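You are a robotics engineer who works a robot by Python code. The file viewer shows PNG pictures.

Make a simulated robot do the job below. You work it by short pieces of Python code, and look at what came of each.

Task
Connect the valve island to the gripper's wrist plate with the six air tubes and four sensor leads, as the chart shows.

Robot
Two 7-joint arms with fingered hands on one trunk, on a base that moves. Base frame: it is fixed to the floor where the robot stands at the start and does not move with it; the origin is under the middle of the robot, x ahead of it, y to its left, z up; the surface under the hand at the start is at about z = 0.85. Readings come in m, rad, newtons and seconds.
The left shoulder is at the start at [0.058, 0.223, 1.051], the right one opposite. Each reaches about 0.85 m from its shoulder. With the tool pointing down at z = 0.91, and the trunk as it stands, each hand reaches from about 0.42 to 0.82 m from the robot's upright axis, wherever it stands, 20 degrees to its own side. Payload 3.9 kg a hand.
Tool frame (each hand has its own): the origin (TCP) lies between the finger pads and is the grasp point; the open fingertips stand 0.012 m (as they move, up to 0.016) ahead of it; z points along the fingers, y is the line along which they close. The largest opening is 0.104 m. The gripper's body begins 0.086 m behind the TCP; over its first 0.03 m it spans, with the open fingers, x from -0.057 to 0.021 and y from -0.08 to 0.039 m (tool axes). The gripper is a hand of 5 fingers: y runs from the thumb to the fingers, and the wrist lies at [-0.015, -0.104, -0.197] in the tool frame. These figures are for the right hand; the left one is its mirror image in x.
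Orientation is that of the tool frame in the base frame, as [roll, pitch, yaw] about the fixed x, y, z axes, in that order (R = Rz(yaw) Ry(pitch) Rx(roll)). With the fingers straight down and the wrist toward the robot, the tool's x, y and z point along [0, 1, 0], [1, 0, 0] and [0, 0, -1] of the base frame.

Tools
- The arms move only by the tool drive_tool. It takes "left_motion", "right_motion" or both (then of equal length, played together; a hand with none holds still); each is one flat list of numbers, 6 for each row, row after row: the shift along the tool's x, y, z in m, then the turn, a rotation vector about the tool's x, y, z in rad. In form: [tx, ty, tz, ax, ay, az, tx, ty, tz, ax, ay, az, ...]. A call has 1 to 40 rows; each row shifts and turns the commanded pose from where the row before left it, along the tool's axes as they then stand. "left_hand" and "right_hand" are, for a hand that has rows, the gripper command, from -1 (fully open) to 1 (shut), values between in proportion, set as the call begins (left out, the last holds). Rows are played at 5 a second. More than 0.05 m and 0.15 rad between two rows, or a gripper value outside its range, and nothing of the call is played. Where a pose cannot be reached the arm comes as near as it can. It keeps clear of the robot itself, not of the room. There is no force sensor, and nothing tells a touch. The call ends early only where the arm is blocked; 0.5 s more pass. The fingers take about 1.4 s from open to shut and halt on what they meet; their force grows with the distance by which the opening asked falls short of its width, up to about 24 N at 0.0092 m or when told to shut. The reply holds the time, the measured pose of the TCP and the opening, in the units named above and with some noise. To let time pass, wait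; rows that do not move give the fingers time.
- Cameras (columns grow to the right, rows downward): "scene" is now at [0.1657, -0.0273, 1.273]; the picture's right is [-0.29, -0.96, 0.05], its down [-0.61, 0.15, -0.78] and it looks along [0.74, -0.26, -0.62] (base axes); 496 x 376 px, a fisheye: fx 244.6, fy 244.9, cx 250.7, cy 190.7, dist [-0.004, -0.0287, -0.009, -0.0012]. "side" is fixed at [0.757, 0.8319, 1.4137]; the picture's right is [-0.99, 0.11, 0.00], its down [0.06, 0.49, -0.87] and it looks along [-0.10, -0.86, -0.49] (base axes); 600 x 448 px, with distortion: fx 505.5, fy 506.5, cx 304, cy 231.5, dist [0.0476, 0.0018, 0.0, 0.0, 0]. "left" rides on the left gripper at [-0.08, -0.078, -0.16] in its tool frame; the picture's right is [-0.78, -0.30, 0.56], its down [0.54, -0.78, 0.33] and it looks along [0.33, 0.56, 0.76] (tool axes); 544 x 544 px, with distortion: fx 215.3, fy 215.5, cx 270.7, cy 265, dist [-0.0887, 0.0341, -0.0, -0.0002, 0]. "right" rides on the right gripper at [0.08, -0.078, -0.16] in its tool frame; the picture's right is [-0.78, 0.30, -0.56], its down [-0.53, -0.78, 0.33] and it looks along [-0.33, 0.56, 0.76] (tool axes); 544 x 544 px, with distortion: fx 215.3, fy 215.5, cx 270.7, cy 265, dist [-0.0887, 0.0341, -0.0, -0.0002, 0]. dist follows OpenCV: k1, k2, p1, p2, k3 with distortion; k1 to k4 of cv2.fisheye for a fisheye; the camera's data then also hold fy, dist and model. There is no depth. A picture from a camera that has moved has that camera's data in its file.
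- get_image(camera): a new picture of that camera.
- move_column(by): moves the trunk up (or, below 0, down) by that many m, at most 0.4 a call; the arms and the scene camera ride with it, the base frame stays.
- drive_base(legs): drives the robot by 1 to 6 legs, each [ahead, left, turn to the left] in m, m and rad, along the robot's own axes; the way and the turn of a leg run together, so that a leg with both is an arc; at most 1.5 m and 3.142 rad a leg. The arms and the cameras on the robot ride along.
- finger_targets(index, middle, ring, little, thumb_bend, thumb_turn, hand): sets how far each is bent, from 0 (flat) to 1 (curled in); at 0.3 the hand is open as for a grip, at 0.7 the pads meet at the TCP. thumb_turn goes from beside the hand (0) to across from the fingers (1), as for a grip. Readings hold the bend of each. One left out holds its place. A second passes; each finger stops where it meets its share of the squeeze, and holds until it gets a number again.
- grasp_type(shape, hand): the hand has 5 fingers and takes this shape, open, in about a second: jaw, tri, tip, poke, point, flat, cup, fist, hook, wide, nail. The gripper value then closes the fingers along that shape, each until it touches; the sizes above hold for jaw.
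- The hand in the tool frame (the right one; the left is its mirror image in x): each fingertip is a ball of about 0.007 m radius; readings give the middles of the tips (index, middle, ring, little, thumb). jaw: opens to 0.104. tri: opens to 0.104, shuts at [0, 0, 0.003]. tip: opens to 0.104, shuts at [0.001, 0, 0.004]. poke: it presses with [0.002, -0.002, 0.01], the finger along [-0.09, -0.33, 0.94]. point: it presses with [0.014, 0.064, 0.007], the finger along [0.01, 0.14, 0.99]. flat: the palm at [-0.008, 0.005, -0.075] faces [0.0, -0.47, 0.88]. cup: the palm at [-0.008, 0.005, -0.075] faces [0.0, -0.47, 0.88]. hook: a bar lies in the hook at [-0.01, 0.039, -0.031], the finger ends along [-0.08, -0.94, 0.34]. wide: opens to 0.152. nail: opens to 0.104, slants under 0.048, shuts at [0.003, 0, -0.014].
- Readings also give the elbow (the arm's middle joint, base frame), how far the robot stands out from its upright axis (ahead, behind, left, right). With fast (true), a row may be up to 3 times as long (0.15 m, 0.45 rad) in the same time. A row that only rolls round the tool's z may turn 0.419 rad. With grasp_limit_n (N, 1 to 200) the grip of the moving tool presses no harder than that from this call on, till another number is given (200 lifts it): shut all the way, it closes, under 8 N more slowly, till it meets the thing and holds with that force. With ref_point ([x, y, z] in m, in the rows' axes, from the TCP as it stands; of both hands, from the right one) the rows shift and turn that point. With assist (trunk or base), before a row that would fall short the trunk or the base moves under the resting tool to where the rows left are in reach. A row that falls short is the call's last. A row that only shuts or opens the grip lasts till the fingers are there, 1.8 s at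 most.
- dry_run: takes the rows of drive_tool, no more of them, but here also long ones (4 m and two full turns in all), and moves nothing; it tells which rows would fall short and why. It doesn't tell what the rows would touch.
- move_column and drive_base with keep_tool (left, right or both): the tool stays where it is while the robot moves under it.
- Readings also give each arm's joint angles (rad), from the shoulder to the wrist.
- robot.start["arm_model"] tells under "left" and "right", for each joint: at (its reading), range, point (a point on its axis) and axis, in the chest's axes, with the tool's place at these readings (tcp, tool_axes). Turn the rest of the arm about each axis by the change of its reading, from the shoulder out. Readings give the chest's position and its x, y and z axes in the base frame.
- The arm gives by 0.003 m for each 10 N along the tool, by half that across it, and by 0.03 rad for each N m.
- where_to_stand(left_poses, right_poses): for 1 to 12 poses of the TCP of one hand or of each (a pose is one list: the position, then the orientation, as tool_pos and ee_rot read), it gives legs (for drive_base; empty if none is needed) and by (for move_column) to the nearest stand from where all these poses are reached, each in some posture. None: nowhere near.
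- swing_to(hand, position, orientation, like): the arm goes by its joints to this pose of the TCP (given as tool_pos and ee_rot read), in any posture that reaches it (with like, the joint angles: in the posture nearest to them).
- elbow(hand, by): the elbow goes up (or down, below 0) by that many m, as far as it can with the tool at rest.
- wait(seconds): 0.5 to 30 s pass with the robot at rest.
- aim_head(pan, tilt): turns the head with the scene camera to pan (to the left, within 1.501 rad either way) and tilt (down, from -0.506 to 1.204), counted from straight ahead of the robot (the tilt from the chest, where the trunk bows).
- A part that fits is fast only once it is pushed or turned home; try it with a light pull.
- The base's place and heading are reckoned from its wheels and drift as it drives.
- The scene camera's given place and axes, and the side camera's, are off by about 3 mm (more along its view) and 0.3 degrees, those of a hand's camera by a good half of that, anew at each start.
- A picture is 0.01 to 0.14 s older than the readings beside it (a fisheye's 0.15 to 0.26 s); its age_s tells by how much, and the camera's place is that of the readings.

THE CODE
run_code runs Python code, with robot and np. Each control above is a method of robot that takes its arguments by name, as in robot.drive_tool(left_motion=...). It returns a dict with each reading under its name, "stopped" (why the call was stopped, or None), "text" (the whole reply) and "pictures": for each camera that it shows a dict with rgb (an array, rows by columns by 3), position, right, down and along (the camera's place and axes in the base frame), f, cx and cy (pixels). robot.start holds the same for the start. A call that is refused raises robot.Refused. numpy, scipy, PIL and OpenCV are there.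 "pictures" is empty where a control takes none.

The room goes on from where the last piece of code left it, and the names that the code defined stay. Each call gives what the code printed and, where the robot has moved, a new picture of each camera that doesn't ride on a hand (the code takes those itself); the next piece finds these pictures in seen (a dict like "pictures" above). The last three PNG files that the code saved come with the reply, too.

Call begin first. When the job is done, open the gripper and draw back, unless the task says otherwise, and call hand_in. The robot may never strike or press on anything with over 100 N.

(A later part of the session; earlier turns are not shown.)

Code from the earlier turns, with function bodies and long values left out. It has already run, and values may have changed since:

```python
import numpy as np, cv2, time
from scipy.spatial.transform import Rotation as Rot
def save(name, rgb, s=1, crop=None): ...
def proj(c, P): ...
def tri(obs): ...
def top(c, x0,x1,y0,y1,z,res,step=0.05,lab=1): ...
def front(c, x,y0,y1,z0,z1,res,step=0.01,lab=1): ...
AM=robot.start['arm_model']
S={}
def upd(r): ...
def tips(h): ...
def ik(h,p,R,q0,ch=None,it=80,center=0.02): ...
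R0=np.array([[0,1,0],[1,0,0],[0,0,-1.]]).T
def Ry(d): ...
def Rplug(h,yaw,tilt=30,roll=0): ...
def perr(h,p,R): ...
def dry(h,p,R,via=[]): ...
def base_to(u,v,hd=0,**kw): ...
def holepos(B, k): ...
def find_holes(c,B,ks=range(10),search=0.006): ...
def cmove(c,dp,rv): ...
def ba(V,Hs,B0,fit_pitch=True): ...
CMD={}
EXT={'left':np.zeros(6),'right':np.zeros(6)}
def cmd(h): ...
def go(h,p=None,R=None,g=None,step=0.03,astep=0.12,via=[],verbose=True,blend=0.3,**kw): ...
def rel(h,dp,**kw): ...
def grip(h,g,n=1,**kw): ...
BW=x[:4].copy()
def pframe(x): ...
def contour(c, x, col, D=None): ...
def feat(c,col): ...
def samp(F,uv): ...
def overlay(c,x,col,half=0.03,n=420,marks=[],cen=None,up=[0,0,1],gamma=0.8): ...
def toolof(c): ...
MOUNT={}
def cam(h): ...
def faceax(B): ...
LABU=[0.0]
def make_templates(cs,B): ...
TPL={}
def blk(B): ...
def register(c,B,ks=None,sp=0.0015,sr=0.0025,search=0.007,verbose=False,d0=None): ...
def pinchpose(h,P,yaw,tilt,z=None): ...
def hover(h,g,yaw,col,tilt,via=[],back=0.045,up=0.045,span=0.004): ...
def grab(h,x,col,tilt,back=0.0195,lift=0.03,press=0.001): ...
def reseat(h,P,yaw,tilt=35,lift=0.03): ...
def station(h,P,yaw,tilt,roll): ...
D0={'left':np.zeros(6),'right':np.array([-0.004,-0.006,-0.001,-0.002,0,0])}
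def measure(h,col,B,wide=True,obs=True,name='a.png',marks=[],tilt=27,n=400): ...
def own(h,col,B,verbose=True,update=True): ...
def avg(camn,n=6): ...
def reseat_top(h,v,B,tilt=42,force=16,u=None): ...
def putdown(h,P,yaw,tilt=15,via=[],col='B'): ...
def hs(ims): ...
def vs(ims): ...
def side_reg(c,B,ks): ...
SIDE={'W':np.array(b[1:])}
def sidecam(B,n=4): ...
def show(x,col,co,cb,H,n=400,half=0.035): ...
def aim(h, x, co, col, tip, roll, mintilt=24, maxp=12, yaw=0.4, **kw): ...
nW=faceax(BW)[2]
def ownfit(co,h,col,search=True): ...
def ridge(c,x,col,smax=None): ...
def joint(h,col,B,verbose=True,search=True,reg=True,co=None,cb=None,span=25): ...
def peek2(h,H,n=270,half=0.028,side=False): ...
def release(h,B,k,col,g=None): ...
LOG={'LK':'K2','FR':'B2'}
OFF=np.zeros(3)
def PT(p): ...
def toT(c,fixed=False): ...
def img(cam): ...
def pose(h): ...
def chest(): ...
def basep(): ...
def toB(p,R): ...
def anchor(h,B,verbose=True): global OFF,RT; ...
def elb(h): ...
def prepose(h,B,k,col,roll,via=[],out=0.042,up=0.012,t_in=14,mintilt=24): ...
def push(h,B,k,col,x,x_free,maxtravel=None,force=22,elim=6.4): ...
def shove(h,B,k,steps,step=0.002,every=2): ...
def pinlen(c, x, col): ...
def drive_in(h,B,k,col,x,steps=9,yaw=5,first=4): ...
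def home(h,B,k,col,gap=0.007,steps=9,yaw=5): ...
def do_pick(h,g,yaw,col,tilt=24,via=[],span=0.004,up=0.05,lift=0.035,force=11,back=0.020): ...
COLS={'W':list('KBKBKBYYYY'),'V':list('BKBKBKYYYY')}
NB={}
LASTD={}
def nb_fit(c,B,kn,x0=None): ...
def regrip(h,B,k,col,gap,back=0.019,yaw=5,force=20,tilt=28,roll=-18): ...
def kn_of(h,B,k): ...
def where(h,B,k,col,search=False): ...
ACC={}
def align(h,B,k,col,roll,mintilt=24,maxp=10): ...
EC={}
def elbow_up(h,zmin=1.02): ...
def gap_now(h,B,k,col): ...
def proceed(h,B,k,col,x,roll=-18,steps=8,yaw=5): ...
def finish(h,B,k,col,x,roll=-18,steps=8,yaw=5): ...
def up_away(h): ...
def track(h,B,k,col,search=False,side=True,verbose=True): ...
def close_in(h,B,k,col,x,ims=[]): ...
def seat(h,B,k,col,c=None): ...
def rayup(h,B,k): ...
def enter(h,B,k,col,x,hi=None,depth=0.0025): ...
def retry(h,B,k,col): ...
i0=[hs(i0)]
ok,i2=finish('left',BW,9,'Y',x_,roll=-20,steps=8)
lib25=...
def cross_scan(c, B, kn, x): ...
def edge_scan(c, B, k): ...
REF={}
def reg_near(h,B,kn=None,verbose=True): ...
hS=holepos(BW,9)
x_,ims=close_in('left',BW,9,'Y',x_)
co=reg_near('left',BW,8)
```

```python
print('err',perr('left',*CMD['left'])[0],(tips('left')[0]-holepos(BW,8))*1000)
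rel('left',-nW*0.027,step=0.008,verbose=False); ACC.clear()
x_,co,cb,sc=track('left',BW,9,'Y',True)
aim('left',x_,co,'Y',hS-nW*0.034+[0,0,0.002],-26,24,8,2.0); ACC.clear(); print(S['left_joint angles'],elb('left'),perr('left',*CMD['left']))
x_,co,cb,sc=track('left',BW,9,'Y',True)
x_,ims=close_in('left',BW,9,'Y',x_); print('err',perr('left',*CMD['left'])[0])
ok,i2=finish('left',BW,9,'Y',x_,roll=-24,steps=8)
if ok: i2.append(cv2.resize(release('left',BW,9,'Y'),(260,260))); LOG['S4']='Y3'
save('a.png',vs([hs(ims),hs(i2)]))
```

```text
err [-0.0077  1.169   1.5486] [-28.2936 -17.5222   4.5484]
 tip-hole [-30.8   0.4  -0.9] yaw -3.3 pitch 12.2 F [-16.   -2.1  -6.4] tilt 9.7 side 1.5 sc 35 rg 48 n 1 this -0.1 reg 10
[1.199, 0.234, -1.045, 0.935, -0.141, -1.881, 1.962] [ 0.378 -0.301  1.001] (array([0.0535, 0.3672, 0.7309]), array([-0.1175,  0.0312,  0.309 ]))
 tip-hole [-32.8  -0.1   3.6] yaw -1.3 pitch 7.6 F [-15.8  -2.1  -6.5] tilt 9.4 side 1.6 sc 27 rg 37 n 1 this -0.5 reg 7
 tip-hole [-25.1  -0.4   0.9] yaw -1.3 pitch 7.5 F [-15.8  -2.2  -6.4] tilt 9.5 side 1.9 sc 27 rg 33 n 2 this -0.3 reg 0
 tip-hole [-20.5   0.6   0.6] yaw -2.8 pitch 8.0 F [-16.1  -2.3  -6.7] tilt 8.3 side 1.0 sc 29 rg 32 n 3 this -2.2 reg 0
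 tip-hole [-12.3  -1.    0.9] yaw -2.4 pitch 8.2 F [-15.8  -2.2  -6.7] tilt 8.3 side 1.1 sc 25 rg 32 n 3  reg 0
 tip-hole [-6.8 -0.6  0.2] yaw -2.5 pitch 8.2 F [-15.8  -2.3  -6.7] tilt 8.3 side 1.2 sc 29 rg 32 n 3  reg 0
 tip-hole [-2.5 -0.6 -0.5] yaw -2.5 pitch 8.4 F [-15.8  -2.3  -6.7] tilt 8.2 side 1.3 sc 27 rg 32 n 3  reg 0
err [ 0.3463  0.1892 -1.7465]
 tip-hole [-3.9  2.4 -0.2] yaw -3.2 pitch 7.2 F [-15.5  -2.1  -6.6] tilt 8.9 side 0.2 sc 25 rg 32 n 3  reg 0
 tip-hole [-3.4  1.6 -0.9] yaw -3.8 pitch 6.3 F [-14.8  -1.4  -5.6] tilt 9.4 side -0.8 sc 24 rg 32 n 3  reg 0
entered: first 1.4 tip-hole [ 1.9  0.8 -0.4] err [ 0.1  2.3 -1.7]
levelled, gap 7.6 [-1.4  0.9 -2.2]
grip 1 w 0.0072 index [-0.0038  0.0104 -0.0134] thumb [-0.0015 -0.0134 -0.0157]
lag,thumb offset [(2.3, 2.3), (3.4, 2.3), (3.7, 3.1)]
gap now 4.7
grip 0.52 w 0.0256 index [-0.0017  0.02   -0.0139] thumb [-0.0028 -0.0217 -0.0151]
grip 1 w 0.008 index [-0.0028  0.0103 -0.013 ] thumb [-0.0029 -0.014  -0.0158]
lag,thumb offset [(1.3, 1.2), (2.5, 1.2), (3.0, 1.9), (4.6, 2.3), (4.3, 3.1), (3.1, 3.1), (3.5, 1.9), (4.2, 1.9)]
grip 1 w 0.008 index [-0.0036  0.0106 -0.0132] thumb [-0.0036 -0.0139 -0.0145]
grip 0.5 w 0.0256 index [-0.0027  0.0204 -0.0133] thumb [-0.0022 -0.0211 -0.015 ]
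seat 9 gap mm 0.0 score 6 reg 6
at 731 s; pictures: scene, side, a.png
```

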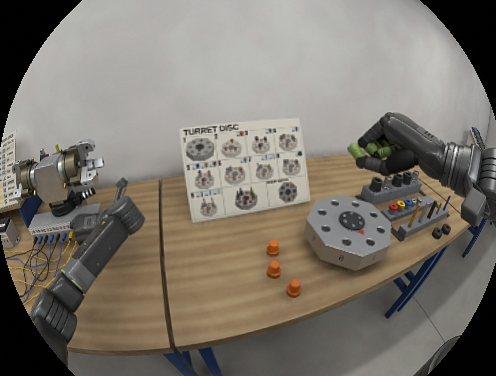

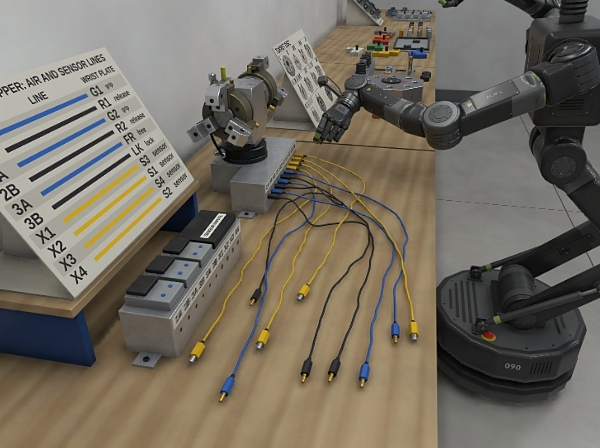

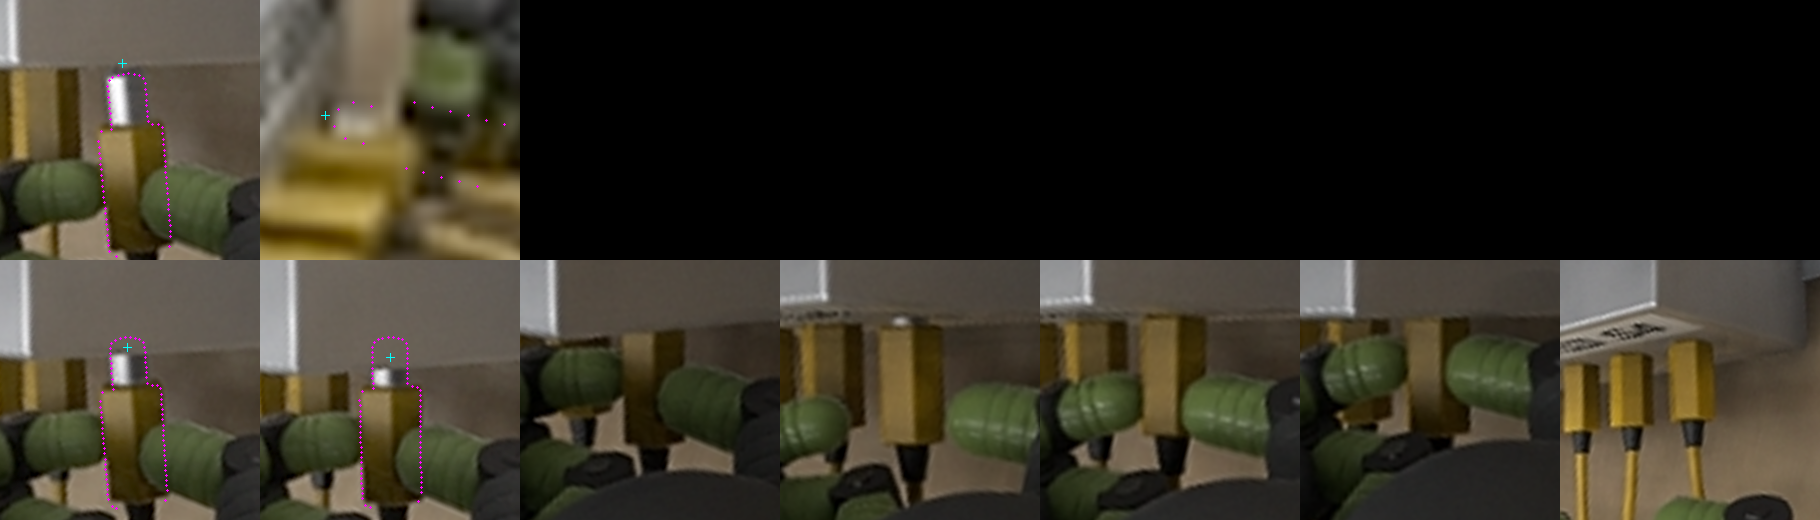

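```python
ims=[]
for v in (-0.23,-0.08):
    p,R=station('left',[0.715,v,0.94],0,26,25)
    go('left',p,R,via=[up_away('left')] if v<-0.2 else [],verbose=False)
    c=register(cam('left'),BW,verbose=True,d0=LASTD['left']); print(c['position'])
    ims.append(top(c,0.715,0.785,v-0.095,v+0.095,0.888,0.00017,None))
    for k in (range(5,10) if v<-0.2 else range(5)): seat('left',BW,k,COLS['W'][k],c)
save('a.png',vs(ims))
go('left',[0.55,-0.05,1.08],Rplug('left',-75,10),via=[up_away('left')],verbose=False)
c=register(cam('left'),BW)
save('b.png',vs([top(c,0.36,0.80,-0.36,0.30,0.853,0.0008),top(sidecam(BW),0.36,0.80,0.0,0.66,0.853,0.0008)]))
print(LOG)
```

```text
reg left H  L 0123456789 d [-1.1  2.4  0.6 -2.  -3.8 -1.5] rms 0.2
[ 0.7209 -0.2289  1.1211]
seat 5 gap mm 0.0 score 4 reg 10
seat 6 gap mm 0.5 score 5 reg 10
seat 7 gap mm 0.0 score 6 reg 10
seat 8 gap mm 0.5 score 5 reg 10
seat 9 gap mm 0.0 score 6 reg 10
reg: nothing found
[ 0.7198 -0.0806  1.122 ]
seat 0 gap mm 2.0 score 5 reg 0
seat 1 gap mm 2.0 score 4 reg 0
seat 2 gap mm 2.0 score 5 reg 0
seat 3 gap mm 2.0 score 4 reg 0
seat 4 gap mm 1.5 score 8 reg 0
{'LK': 'K2', 'FR': 'B2', 'R1': 'K1', 'G1': 'B1', 'R2': 'K3', 'G2': 'B3', 'S1': 'Y1', 'S2': 'Y2', 'S3': 'Y4', 'S4': 'Y3'}
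at 739 s; pictures: scene, side, a.png, b.png
```

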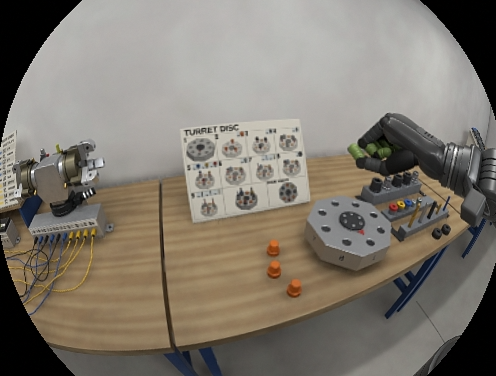

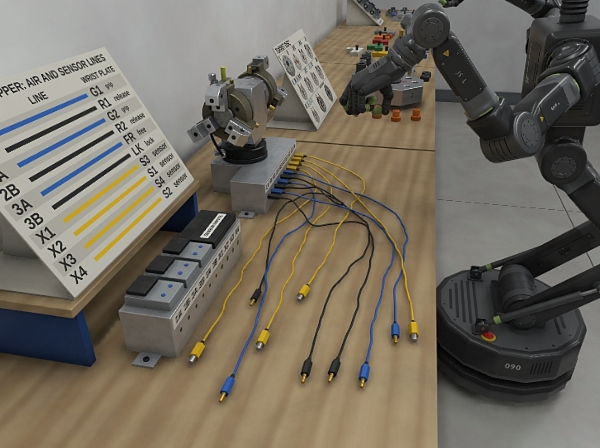

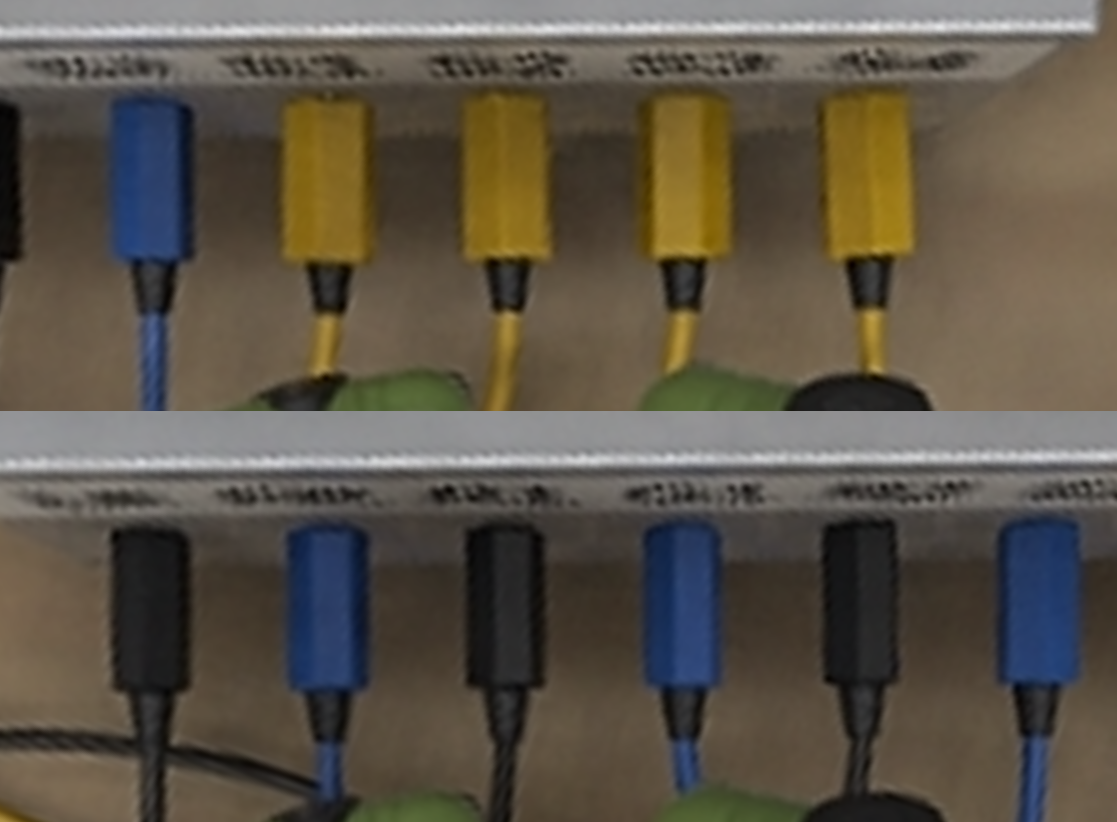

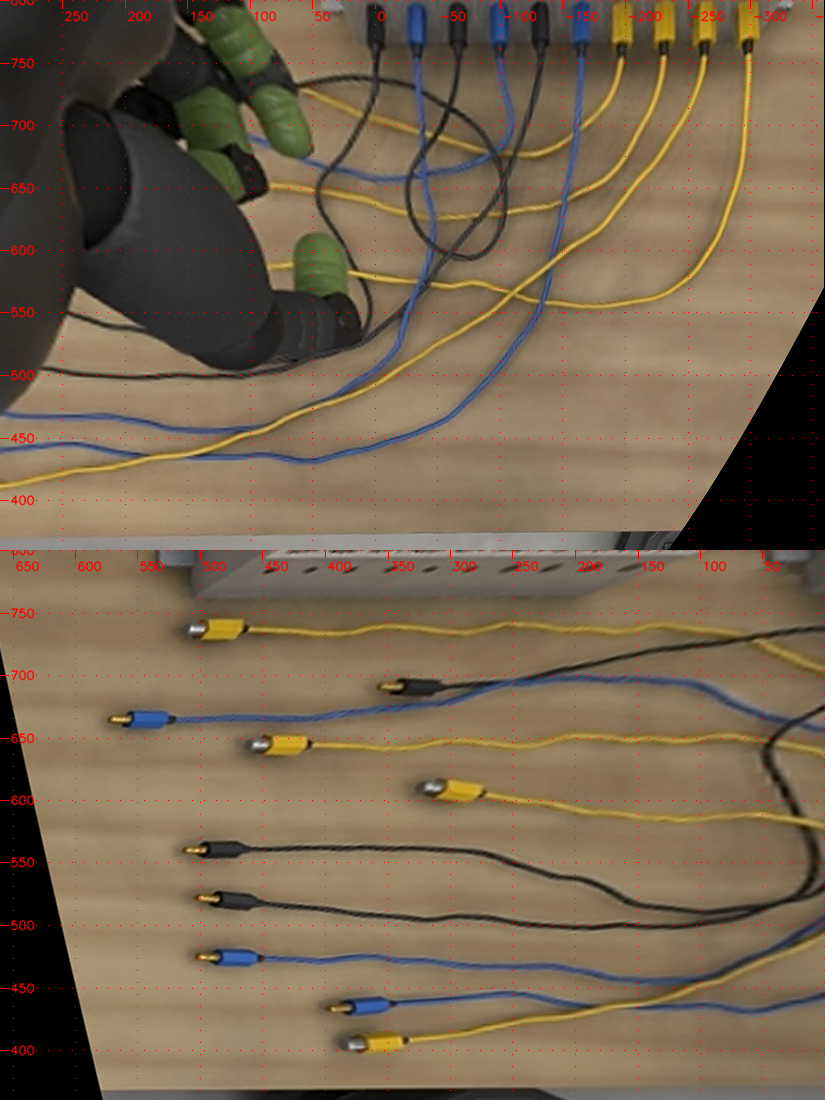

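```python
import time
print('EXT',EXT,'D0',D0,'MOUNT',MOUNT,'LABU',LABU,'OFF',OFF,'SIDE',SIDE)
sc_=img('side'); c_=img('scene')
save('a.png',sc_['rgb'],2); save('b.png',c_['rgb'],2)
```

```text
EXT {'left': array([ 0.0008, -0.0001, -0.0006, -0.0011,  0.0006, -0.0023]), 'right': array([0., 0., 0., 0., 0., 0.])} D0 {'left': array([0., 0., 0., 0., 0., 0.]), 'right': array([-0.004, -0.006, -0.001, -0.002,  0.   ,  0.   ])} MOUNT {'left': (array([-0.0812, -0.079 , -0.1592]), array([[-0.7769,  0.533 ,  0.3351],
       [-0.2944, -0.778 ,  0.5549],
       [ 0.5565,  0.3325,  0.7614]])), 'right': (array([ 0.0796, -0.0764, -0.1604]), array([[-0.7771, -0.5338, -0.3335],
       [ 0.2941, -0.7764,  0.5574],
       [-0.5565,  0.335 ,  0.7603]]))} LABU [np.float64(-5.633194216889681e-05)] OFF [0.0008 0.0019 0.    ] SIDE {'W': array([ 0.1, -1.5])}
at 739 s; pictures: a.png, b.png
```

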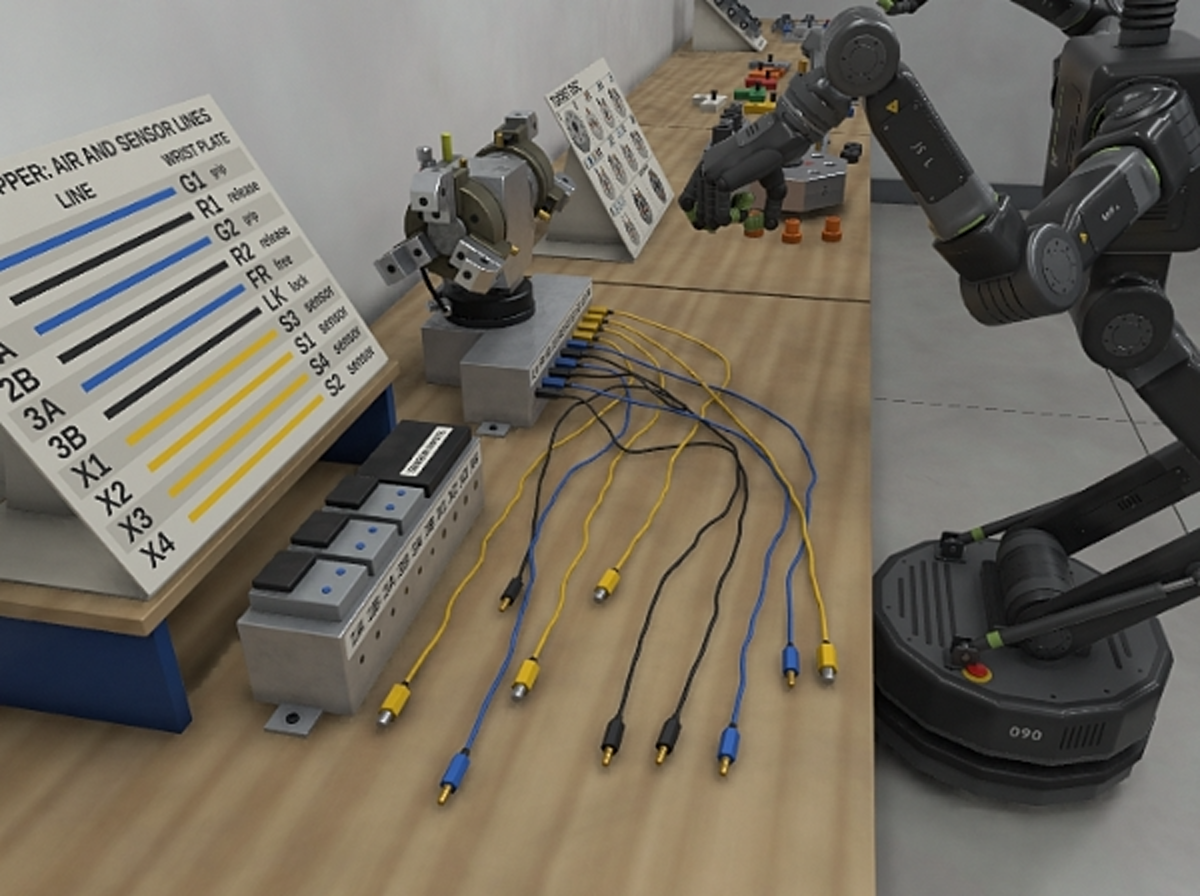

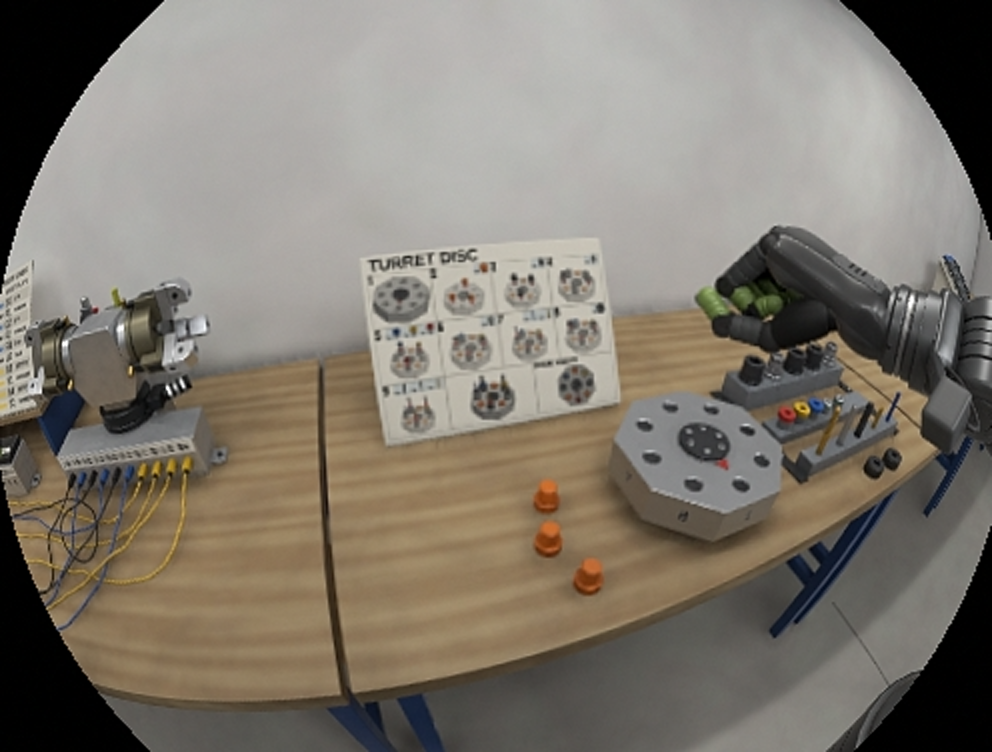

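```python
print(S['left_joint angles'],S['right_joint angles'],elb('left'),elb('right'),basep())
b=basep()
pl=np.array([0.47,b[1]+0.27,1.10]); Rl=Rplug('left',-90,0,0)@Rot.from_rotvec([0.5,0,0]).as_matrix()
print(Rl)
Rl=Ry(-35)@R0
print(dry('left',pl,Rl))
pr=np.array([0.47,b[1]-0.27,1.10]); print(dry('right',pr,Rl))
print(AM['left']['range'],AM['right']['range'])
```

```text
[1.051, 0.984, 0.007, 1.421, 0.925, -1.799, 0.171] [1.422, 1.852, -0.667, 2.477, -1.7, 0.642, -2.452] [ 0.241 -0.086  1.045] [ 0.008 -1.125  1.164] [ 0.0492 -0.5813  0.0055]
[[ 0.      0.8776 -0.4794]
 [ 1.      0.      0.    ]
 [ 0.     -0.4794 -0.8776]]
left hand would fall short: row 6 (row 6: joint 4 at its end (1 is at the shoulder); short by 0.024 m and 0.052 rad; the last pose is in reach with the trunk moved by -0.1 m; with assist the robot looks for a place from which the rows are in reach)
left fingertips at the last pose, as now bent (base frame): [[0.347, -0.456, 1.122], [0.313, -0.433, 1.136], [0.311, -0.415, 1.142], [0.311, -0.402, 1.146], [0.314, -0.445, 1.1]]
right hand would fall short: row 1, 2, 3 (row 1: joint 4 at its end (1 is at the shoulder); short by 0.017 m and 0.052 rad; the last pose is in reach with the trunk moved by -0.1 m; with assist the robot looks for a place from which the rows are in reach)
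right fingertips at the last pose, as now bent (base frame): [[0.124, -0.945, 1.142], [0.119, -0.959, 1.141], [0.109, -0.972, 1.145], [0.102, -0.982, 1.147], [0.168, -0.945, 1.125]]
[[-1.15192, 2.96706], [-0.40143, 2.56563], [-2.56563, 2.56563], [0.03491, 2.51327], [-2.86234, 2.86234], [-2.00713, 2.00713], [-3.00197, 3.00197]] [[-1.15192, 2.96706], [-0.40143, 2.56563], [-2.56563, 2.56563], [0.03491, 2.51327], [-2.86234, 2.86234], [-2.00713, 2.00713], [-3.00197, 3.00197]]
at 739 s; pictures: scene, side
```

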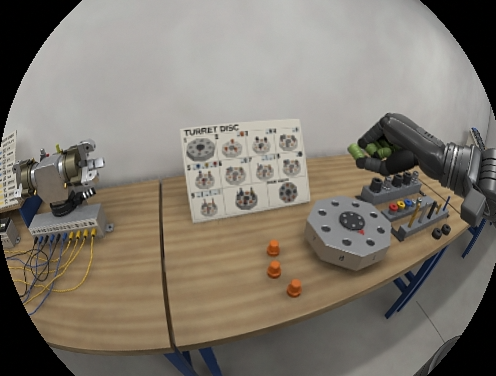

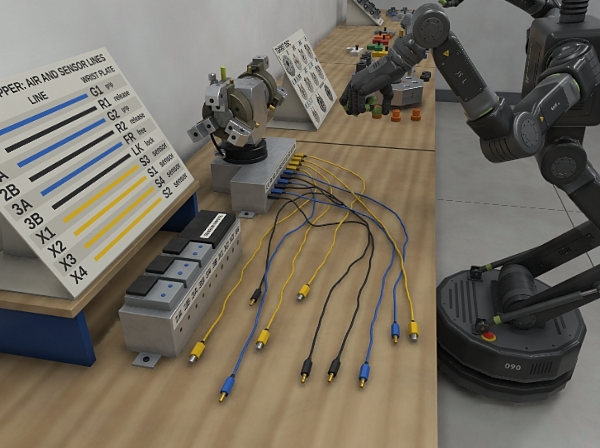

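```python
r=base_to(0.05,-0.02,0); CMD.clear(); LASTD.clear(); EC.clear()
print(pose('left')[0],pose('right')[0])
upd(robot.aim_head(pan=0.35,tilt=0.5))
c=cam('left'); save('a.png',c['rgb'],1.6)
```

```text
base [ 0.0546 -0.0346 -0.0045] None
[0.5548 0.4971 1.0783] [ 0.4196 -0.3055  1.2117]
at 745 s; pictures: scene, side, a.png
```

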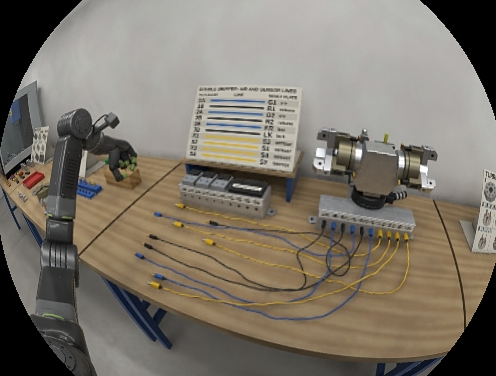

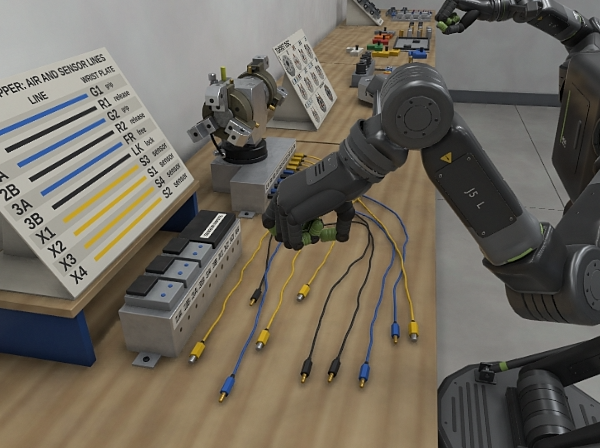

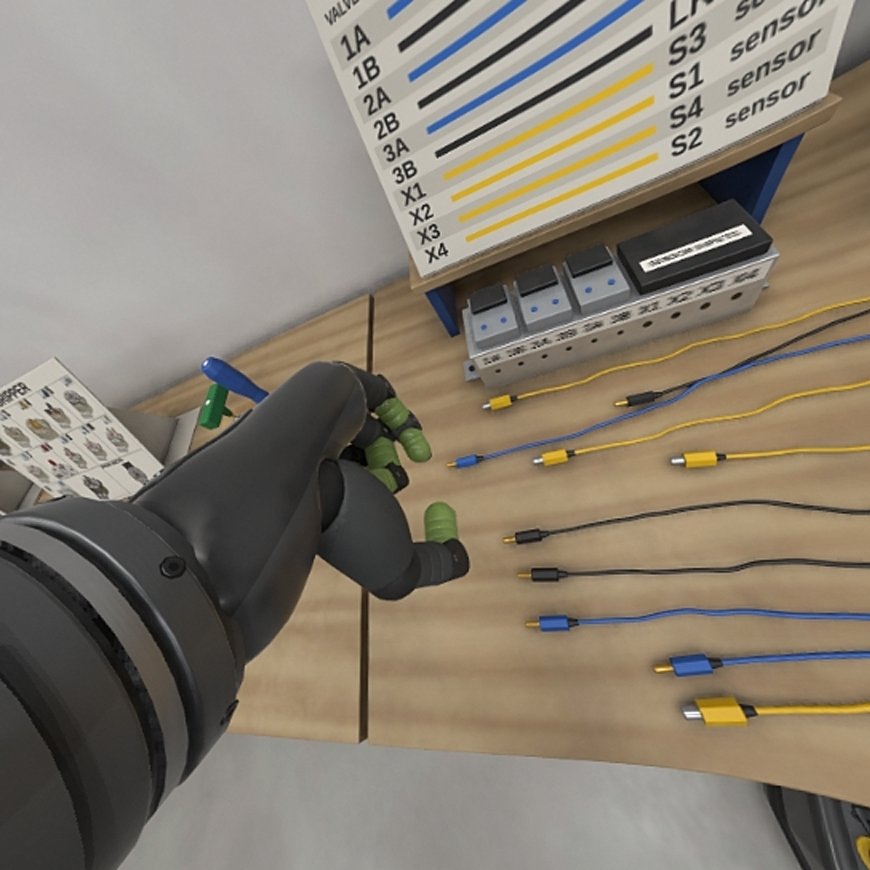

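```python
VL=[]
c=cam('left'); VL.append(c)
for P,yaw,tilt,roll in [((0.62,0.43,0.99),-40,20,0),((0.66,0.42,0.96),-10,35,-10),((0.67,0.38,0.94),0,45,-15),((0.66,0.33,0.95),0,40,-15),((0.69,0.30,0.94),0,30,-20),((0.64,0.36,0.95),-15,50,-20)]:
    p,R=station('left',P,yaw,tilt,roll); t=dry('left',p,R)
    if 'fall short' in t: print(P,t[:200]); continue
    go('left',p,R); elbow_up('left'); VL.append(cam('left'))
save('a.png',vs([front(c,0.767,0.17,0.52,0.85,0.94,0.0004,0.01,5) for c in VL[1:]]))
print([np.round(c['position'],3) for c in VL])
```

```text
left at [0.6207 0.4309 0.9749] err [-2.   2.2 -0.5] [ 0.3 -0.1  0.1] w 0.0253
elbow [0.225 0.464 1.019] [0.881, 1.019, -0.393, 1.644, 0.716, -1.492, 1.192] None
left at [0.6659 0.4212 0.9478] err [-1.1 -0.7  0.8] [-0.3  0.   0. ] w 0.0253
elbow [0.256 0.449 1.02 ] [0.993, 0.949, -0.803, 1.653, 0.258, -1.508, 1.991] None
left at [0.6776 0.3835 0.929 ] err [-1.3 -0.3  0.3] [0.1 0.  0. ] w 0.0253
elbow [0.285 0.428 1.025] [1.119, 0.871, -1.15, 1.642, 0.068, -1.614, 2.396] None
left at [0.6687 0.3329 0.9398] err [ 1.  -1.2  1.8] [-0.1  0.1 -0.2] w 0.0253
left at [0.696  0.3055 0.9253] err [ 0.5  0.  -2. ] [-0.  -0.1 -0.2] w 0.0253
left at [0.65   0.3617 0.9405] err [-0.7 -0.2  0.7] [ 0.1 -0.1 -0.2] w 0.0253
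[array([0.492, 0.427, 1.25 ]), array([0.584, 0.356, 1.152]), array([0.621, 0.321, 1.108]), array([0.622, 0.263, 1.072]), array([0.628, 0.211, 1.087]), array([0.686, 0.169, 1.067]), array([0.547, 0.254, 1.068])]
at 756 s; pictures: scene, side, a.png
```

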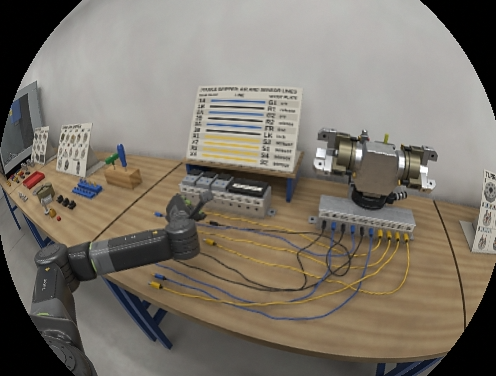

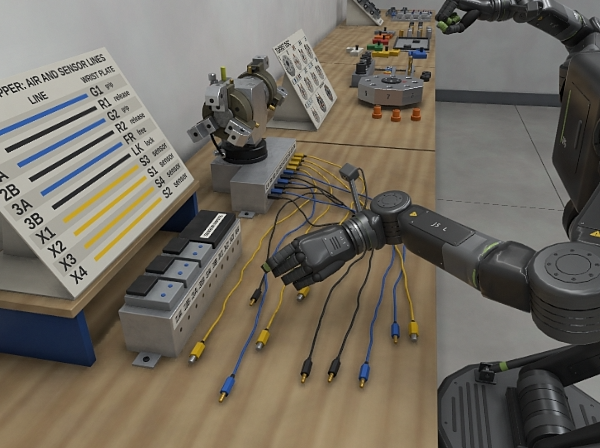

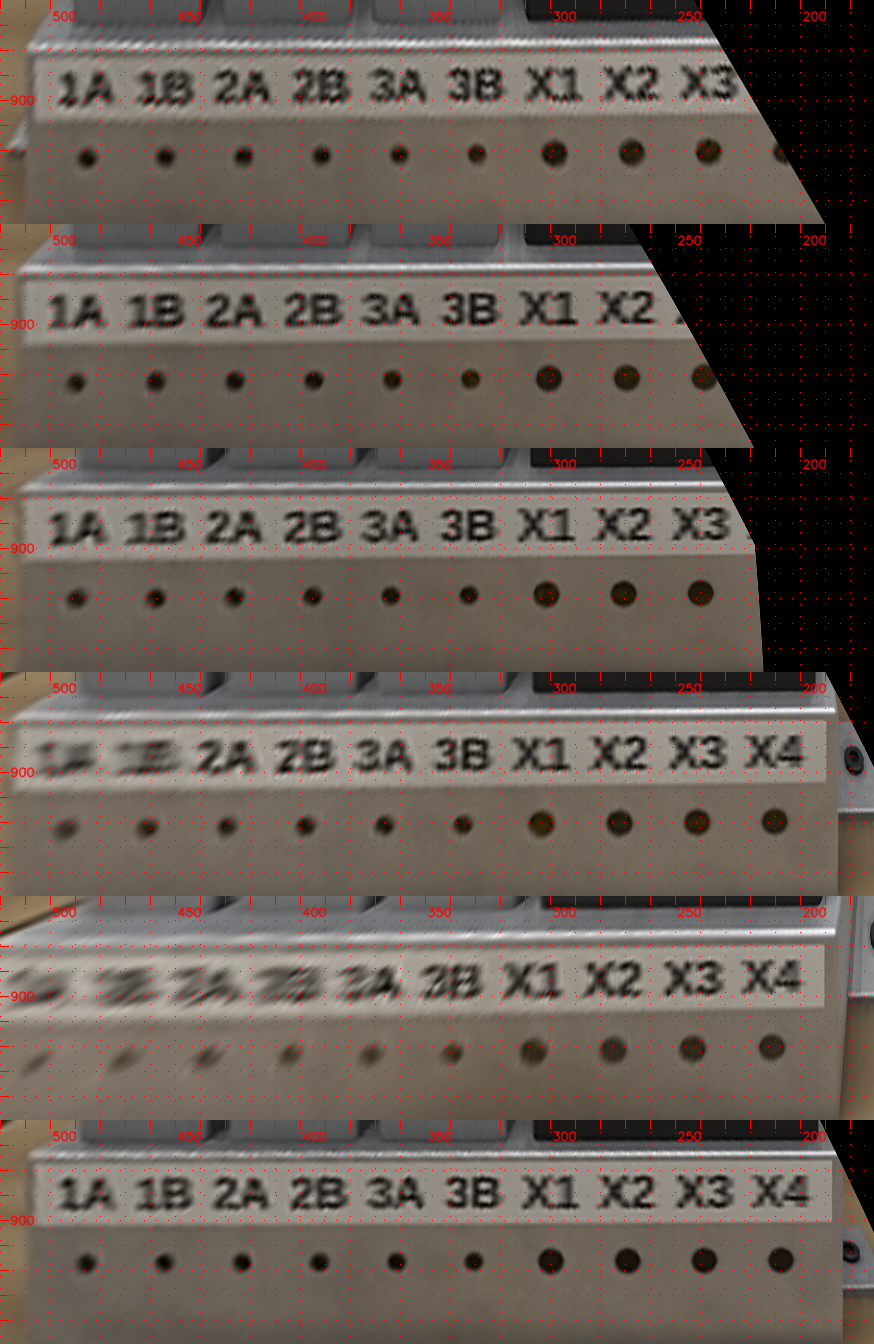

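```python
B0=np.array([0.760,0.479,0.8879,0.005])
for it in range(2):
    Hs=[find_holes(c,B0,range(10),0.007 if it==0 else 0.004) for c in VL]
    print([''.join(map(str,h)) for h in Hs])
    idx=[i for i,h in enumerate(Hs) if len(h)>=3]
    s=ba([VL[i] for i in idx],[Hs[i] for i in idx],B0); B0=s.x[:4]; print(np.round(s.x[:11]*1000,2))
s=ba([VL[i] for i in idx],[Hs[i] for i in idx],B0,False); print(np.round(s.x[:11]*1000,2)); print(np.round(s.x[11:].reshape(-1,6)*1000,1))
BV=s.x[:4].copy()
rs=[register(c,BV,verbose=True) for c in VL]
TPL['V']=make_templates([rs[-1],rs[-3]],BV)
t2=make_templates([rs[-1],rs[2],rs[3]],BV)
for k in range(7): TPL['V'][k]=t2[k]
rs=[register(c,BV,verbose=True) for c in VL]
sc_=avg('side',4); print(side_reg(sc_,BV,range(10)))
save('a.png',np.hstack([TPL['V'][k] for k in range(10)]).astype(np.uint8))
```

```text
['0123456789', '012345678', '01234567', '012345678', '0123456789', '0123456789', '0123456789']
[761.64 481.08 886.14   7.35   0.08   0.09  -0.2   -1.08   0.42  -0.06   6.11]
['0123456789', '012345678', '01234567', '012345678', '0123456789', '0123456789', '0123456789']
[761.63 481.08 886.14   7.37   0.06   0.08  -0.2   -1.12   0.43  -0.06   6.12]
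[761.34 480.71 887.37   7.33   0.23  -0.67   0.75  -1.2    0.4    0.06   0.  ]
[[-0.4 -0.3 -0.1  0.   1.1  0.8]
 [ 0.5  0.1  0.2  0.8 -1.1  0.1]
 [ 0.7 -1.  -0.1 -1.3 -0.8  0.2]
 [-0.5 -0.4  0.3 -0.1  0.4 -0.1]
 [-0.  -0.2  0.6  0.3 -0.4 -0.4]
 [-0.6  0.7 -0.1 -0.4  0.7 -1.8]
 [ 0.4  1.2 -0.7  0.6  0.4  1.6]]
reg left H 0123456789 L  d [-0.1 -0.8 -0.8  0.4  0.7  1.5] rms 0.04
reg left H 012345678 L  d [ 1.3  0.3 -0.3  0.4 -0.7  0.5] rms 0.03
reg left H 01234567 L  d [ 1.3 -0.5 -0.3 -1.5 -0.6  0.6] rms 0.04
reg left H 012345678 L  d [-0.1  0.4  0.2 -0.9 -0.1 -0.3] rms 0.04
reg left H 0123456789 L  d [ 0.5  0.7  0.6 -0.7 -0.5 -0.6] rms 0.04
reg left H 0123456789 L  d [-0.3  1.5 -0.2 -1.5  0.2 -1.9] rms 0.08
reg left H 0123456789 L  d [ 1.   1.8 -0.7 -0.3 -0.1  1.2] rms 0.02
reg left H 0123456789 L 0123456789 d [ 0.1 -1.3 -0.6  1.3  1.2  1.8] rms 0.06
reg left H 012345678 L 01234567 d [ 1.7  0.1 -0.   0.9  0.7  0.6] rms 0.03
reg left H 01234567 L 0123456 d [ 1.4 -0.7 -0.2 -1.  -0.2  1. ] rms 0.03
reg left H 012345678 L 01234567 d [-0.2  0.5  0.3 -1.3 -0.5 -0.6] rms 0.03
reg left H 0123456789 L 0123456789 d [ 0.5  0.8  0.7 -1.1  0.  -1.1] rms 0.04
reg left H 0123456789 L 0123456789 d [-0.2  1.5 -0.4 -1.1  0.1 -1.6] rms 0.07
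reg left H 0123456789 L 0123456789 d [ 1.1  1.8 -0.6 -0.3  0.6  1.1] rms 0.02
(-53.08959197998047, np.float64(-0.4999999999999969), np.float64(-1.8999999999999981))
at 756 s; pictures: a.png
```

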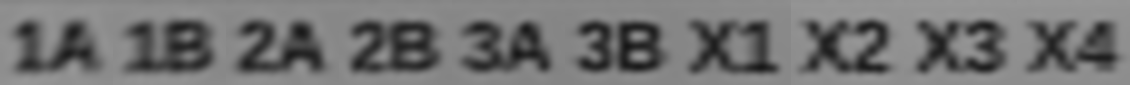

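```python
SIDE['V']=np.array([-0.5,-1.9]); BV[2]=0.8877
def KNV(k): return k+1
p,R=station('left',(0.58,0.52,1.06),-70,12,0)
go('left',p,R,via=[up_away('left')])
c=register(cam('left'),BV,verbose=True); M0=c
save('a.png',top(c,0.36,0.80,0.05,0.66,0.856,0.0005,0.05,1))
```

```text
left at [0.5806 0.5194 1.0457] err [-0.5 -0.   0.5] [-0.2  0.1  0. ] w 0.0253
reg left H 0123456789 L 012345678 d [0.6 0.3 0.5 1.6 0.2 1.9] rms 0.1
at 759 s; pictures: scene, side, a.png
```

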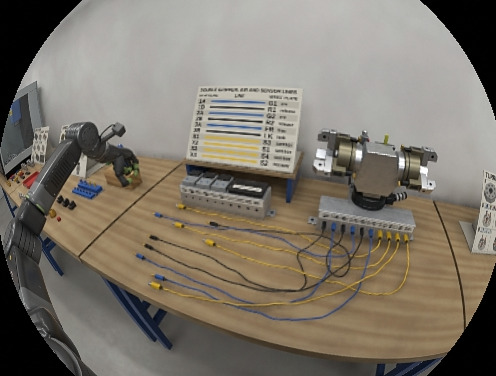

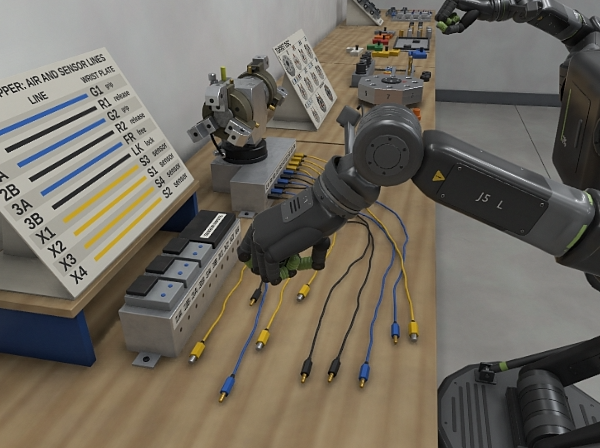

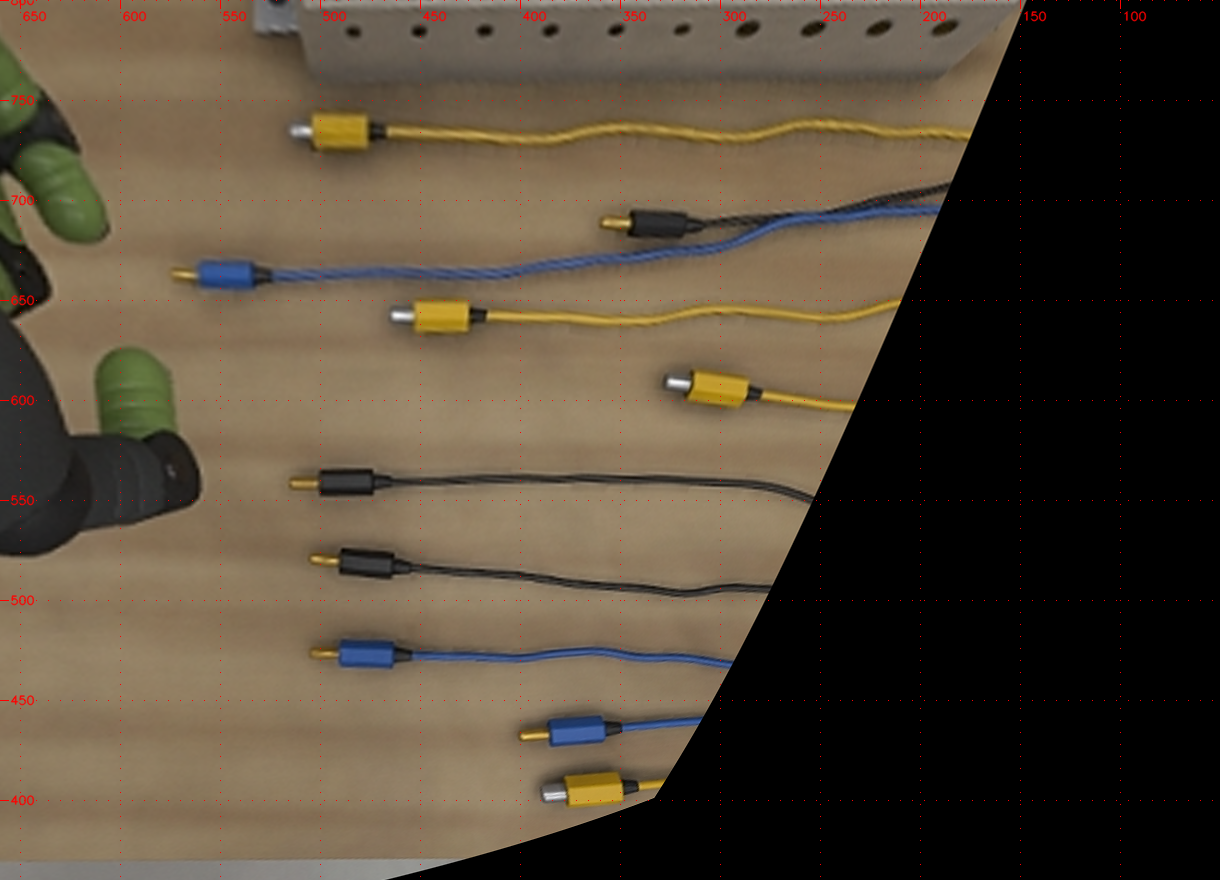

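```python
PL={'Y1':(0.735,0.504,90),'K1':(0.689,0.345,88),'B1':(0.663,0.561,90),'Y2':(0.643,0.453,90),'Y3':(0.608,0.315,83),'K2':(0.559,0.500,90),'K3':(0.520,0.490,85),'B2':(0.474,0.490,90),'B3':(0.434,0.385,94),'Y4':(0.405,0.377,94)}
b=basep()
go('left',[0.56,b[1]+0.40,1.12],Ry(-30)@R0); ql=list(S['left_joint angles']); print(ql,elb('left'))
pr=np.array([0.56,b[1]-0.40,1.12]); Rr=Ry(-30)@R0
q,e,m=ik('right',pr,Rr,ql,center=0); print(q,e,m)
print(dry('right',pr,Rr))
print(S['right_joint angles'])
c=img('scene'); save('a.png',c['rgb'],2)
```

```text
left at [0.5616 0.3651 1.1202] err [ 1.6 -0.3  0.2] [ 0.1  0.2 -0.2] w 0.0253
[1.389, 1.506, -0.941, 2.049, 1.072, -0.927, 0.682] [0.123 0.515 1.135]
[ 1.3878  1.5046 -0.942   2.0346  1.0781 -0.9179  0.6708] 4.5619650714172126e-05 0.4786800130875277
every row is in reach
right fingertips at the last pose, as now bent (base frame): [[0.353, -0.583, 1.167], [0.348, -0.598, 1.165], [0.338, -0.61, 1.17], [0.331, -0.62, 1.172], [0.395, -0.583, 1.146]]
[1.421, 1.854, -0.675, 2.48, -1.709, 0.635, -2.449]
at 761 s; pictures: scene, side, a.png
```

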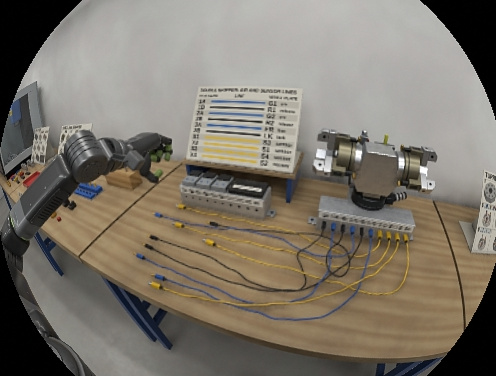

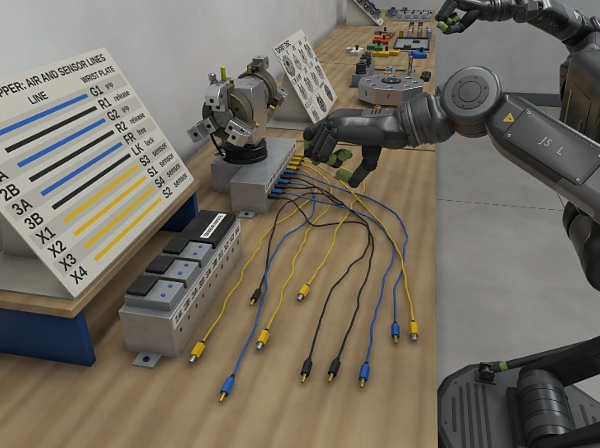

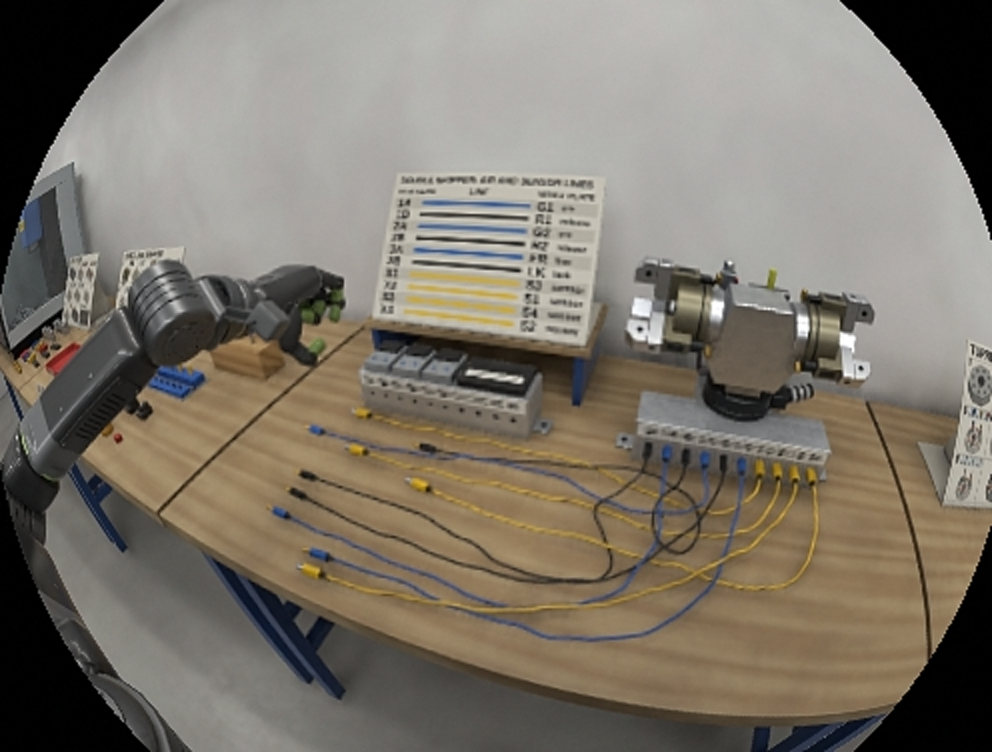

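```python
base_to(-0.12,basep()[1],0); CMD.clear(); b=basep()
pr=np.array([b[0]+0.51,b[1]-0.40,1.17]); Rr=Ry(-30)@R0
po,eu=toB(pr,Rr)
try:
    r=upd(robot.swing_to(hand='right',position=[float(v) for v in po],orientation=[float(v) for v in eu],like=[float(v) for v in ql])); print(r['stopped'],S['right_joint angles'],pose('right')[0],elb('right'))
except robot.Refused as e: print(e)
upd(robot.grasp_type(shape='nail',hand='right')); grip('right',0.44)
upd(robot.grasp_type(shape='fist',hand='left')); print(S['left_fingertips'])
```

```text
base [-0.1224 -0.0317 -0.0005] None
None [1.391, 1.414, -0.764, 1.979, 1.145, -1.091, 0.586] [ 0.3874 -0.4324  1.1699] [-0.025 -0.581  1.136]
grip 0.44 w 0.0289 index [ 0.0016  0.0213 -0.0142] thumb [ 0.0018 -0.0223 -0.0145]
[[-0.005, -0.0062, -0.0534], [0.0097, -0.0082, -0.0516], [0.0251, -0.0104, -0.0591], [0.0367, -0.0109, -0.0604], [-0.021, 0.0214, -0.0194]]
at 774 s; pictures: scene, side
```

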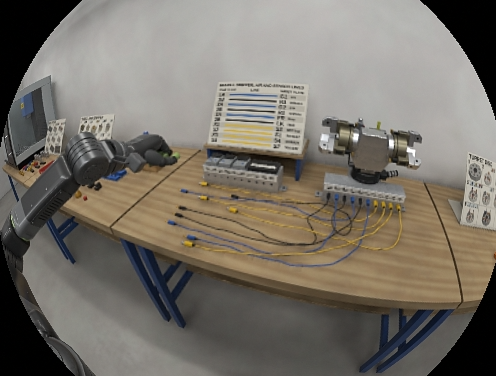

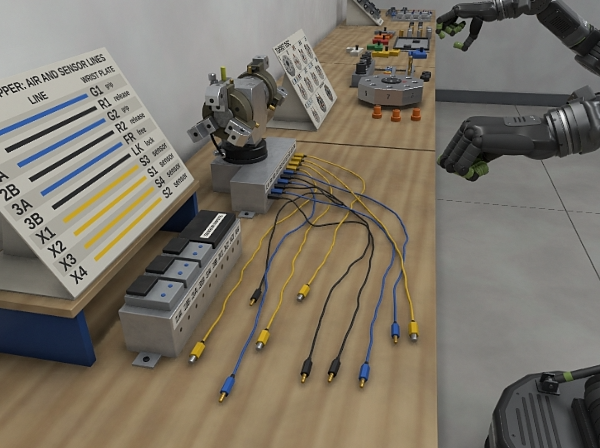

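```python
upd(robot.drive_base(legs=[[0,0.60,0]])); base_to(0.05,0.57,0); CMD.clear()
upd(robot.aim_head(pan=-0.15,tilt=0.55))
cS=img('scene'); cL=cam('left'); sd=img('side')
print(pose('left')[0],pose('right')[0])
print('shelf corner',tri([(sd,(73,308)),(VL[0],(410/1.6,289/1.6))]))
print('chart corner',tri([(sd,(74,299)),(VL[0],(421/1.6,277/1.6))]))
print('shelf right',tri([(sd,(198,182)),(VL[0],(838/1.6,97/1.6))]))
save('a.png',cS['rgb'],2); save('b.png',cL['rgb'],1.6)
```

```text
base [ 0.0493  0.5675 -0.0055] None
[0.5622 0.9628 1.12  ] [0.5607 0.1672 1.1692]
shelf corner (array([0.8728, 0.5599, 0.9728]), [[0.6, 0.8], [-0.2, -0.6]])
chart corner (array([0.8838, 0.542 , 0.9741]), [[0.2, 0.2], [-0.0, -0.2]])
shelf right (array([0.8812, 0.1151, 0.9704]), [[-0.1, -0.3], [-0.3, 0.7]])
at 781 s; pictures: scene, side, a.png, b.png
```

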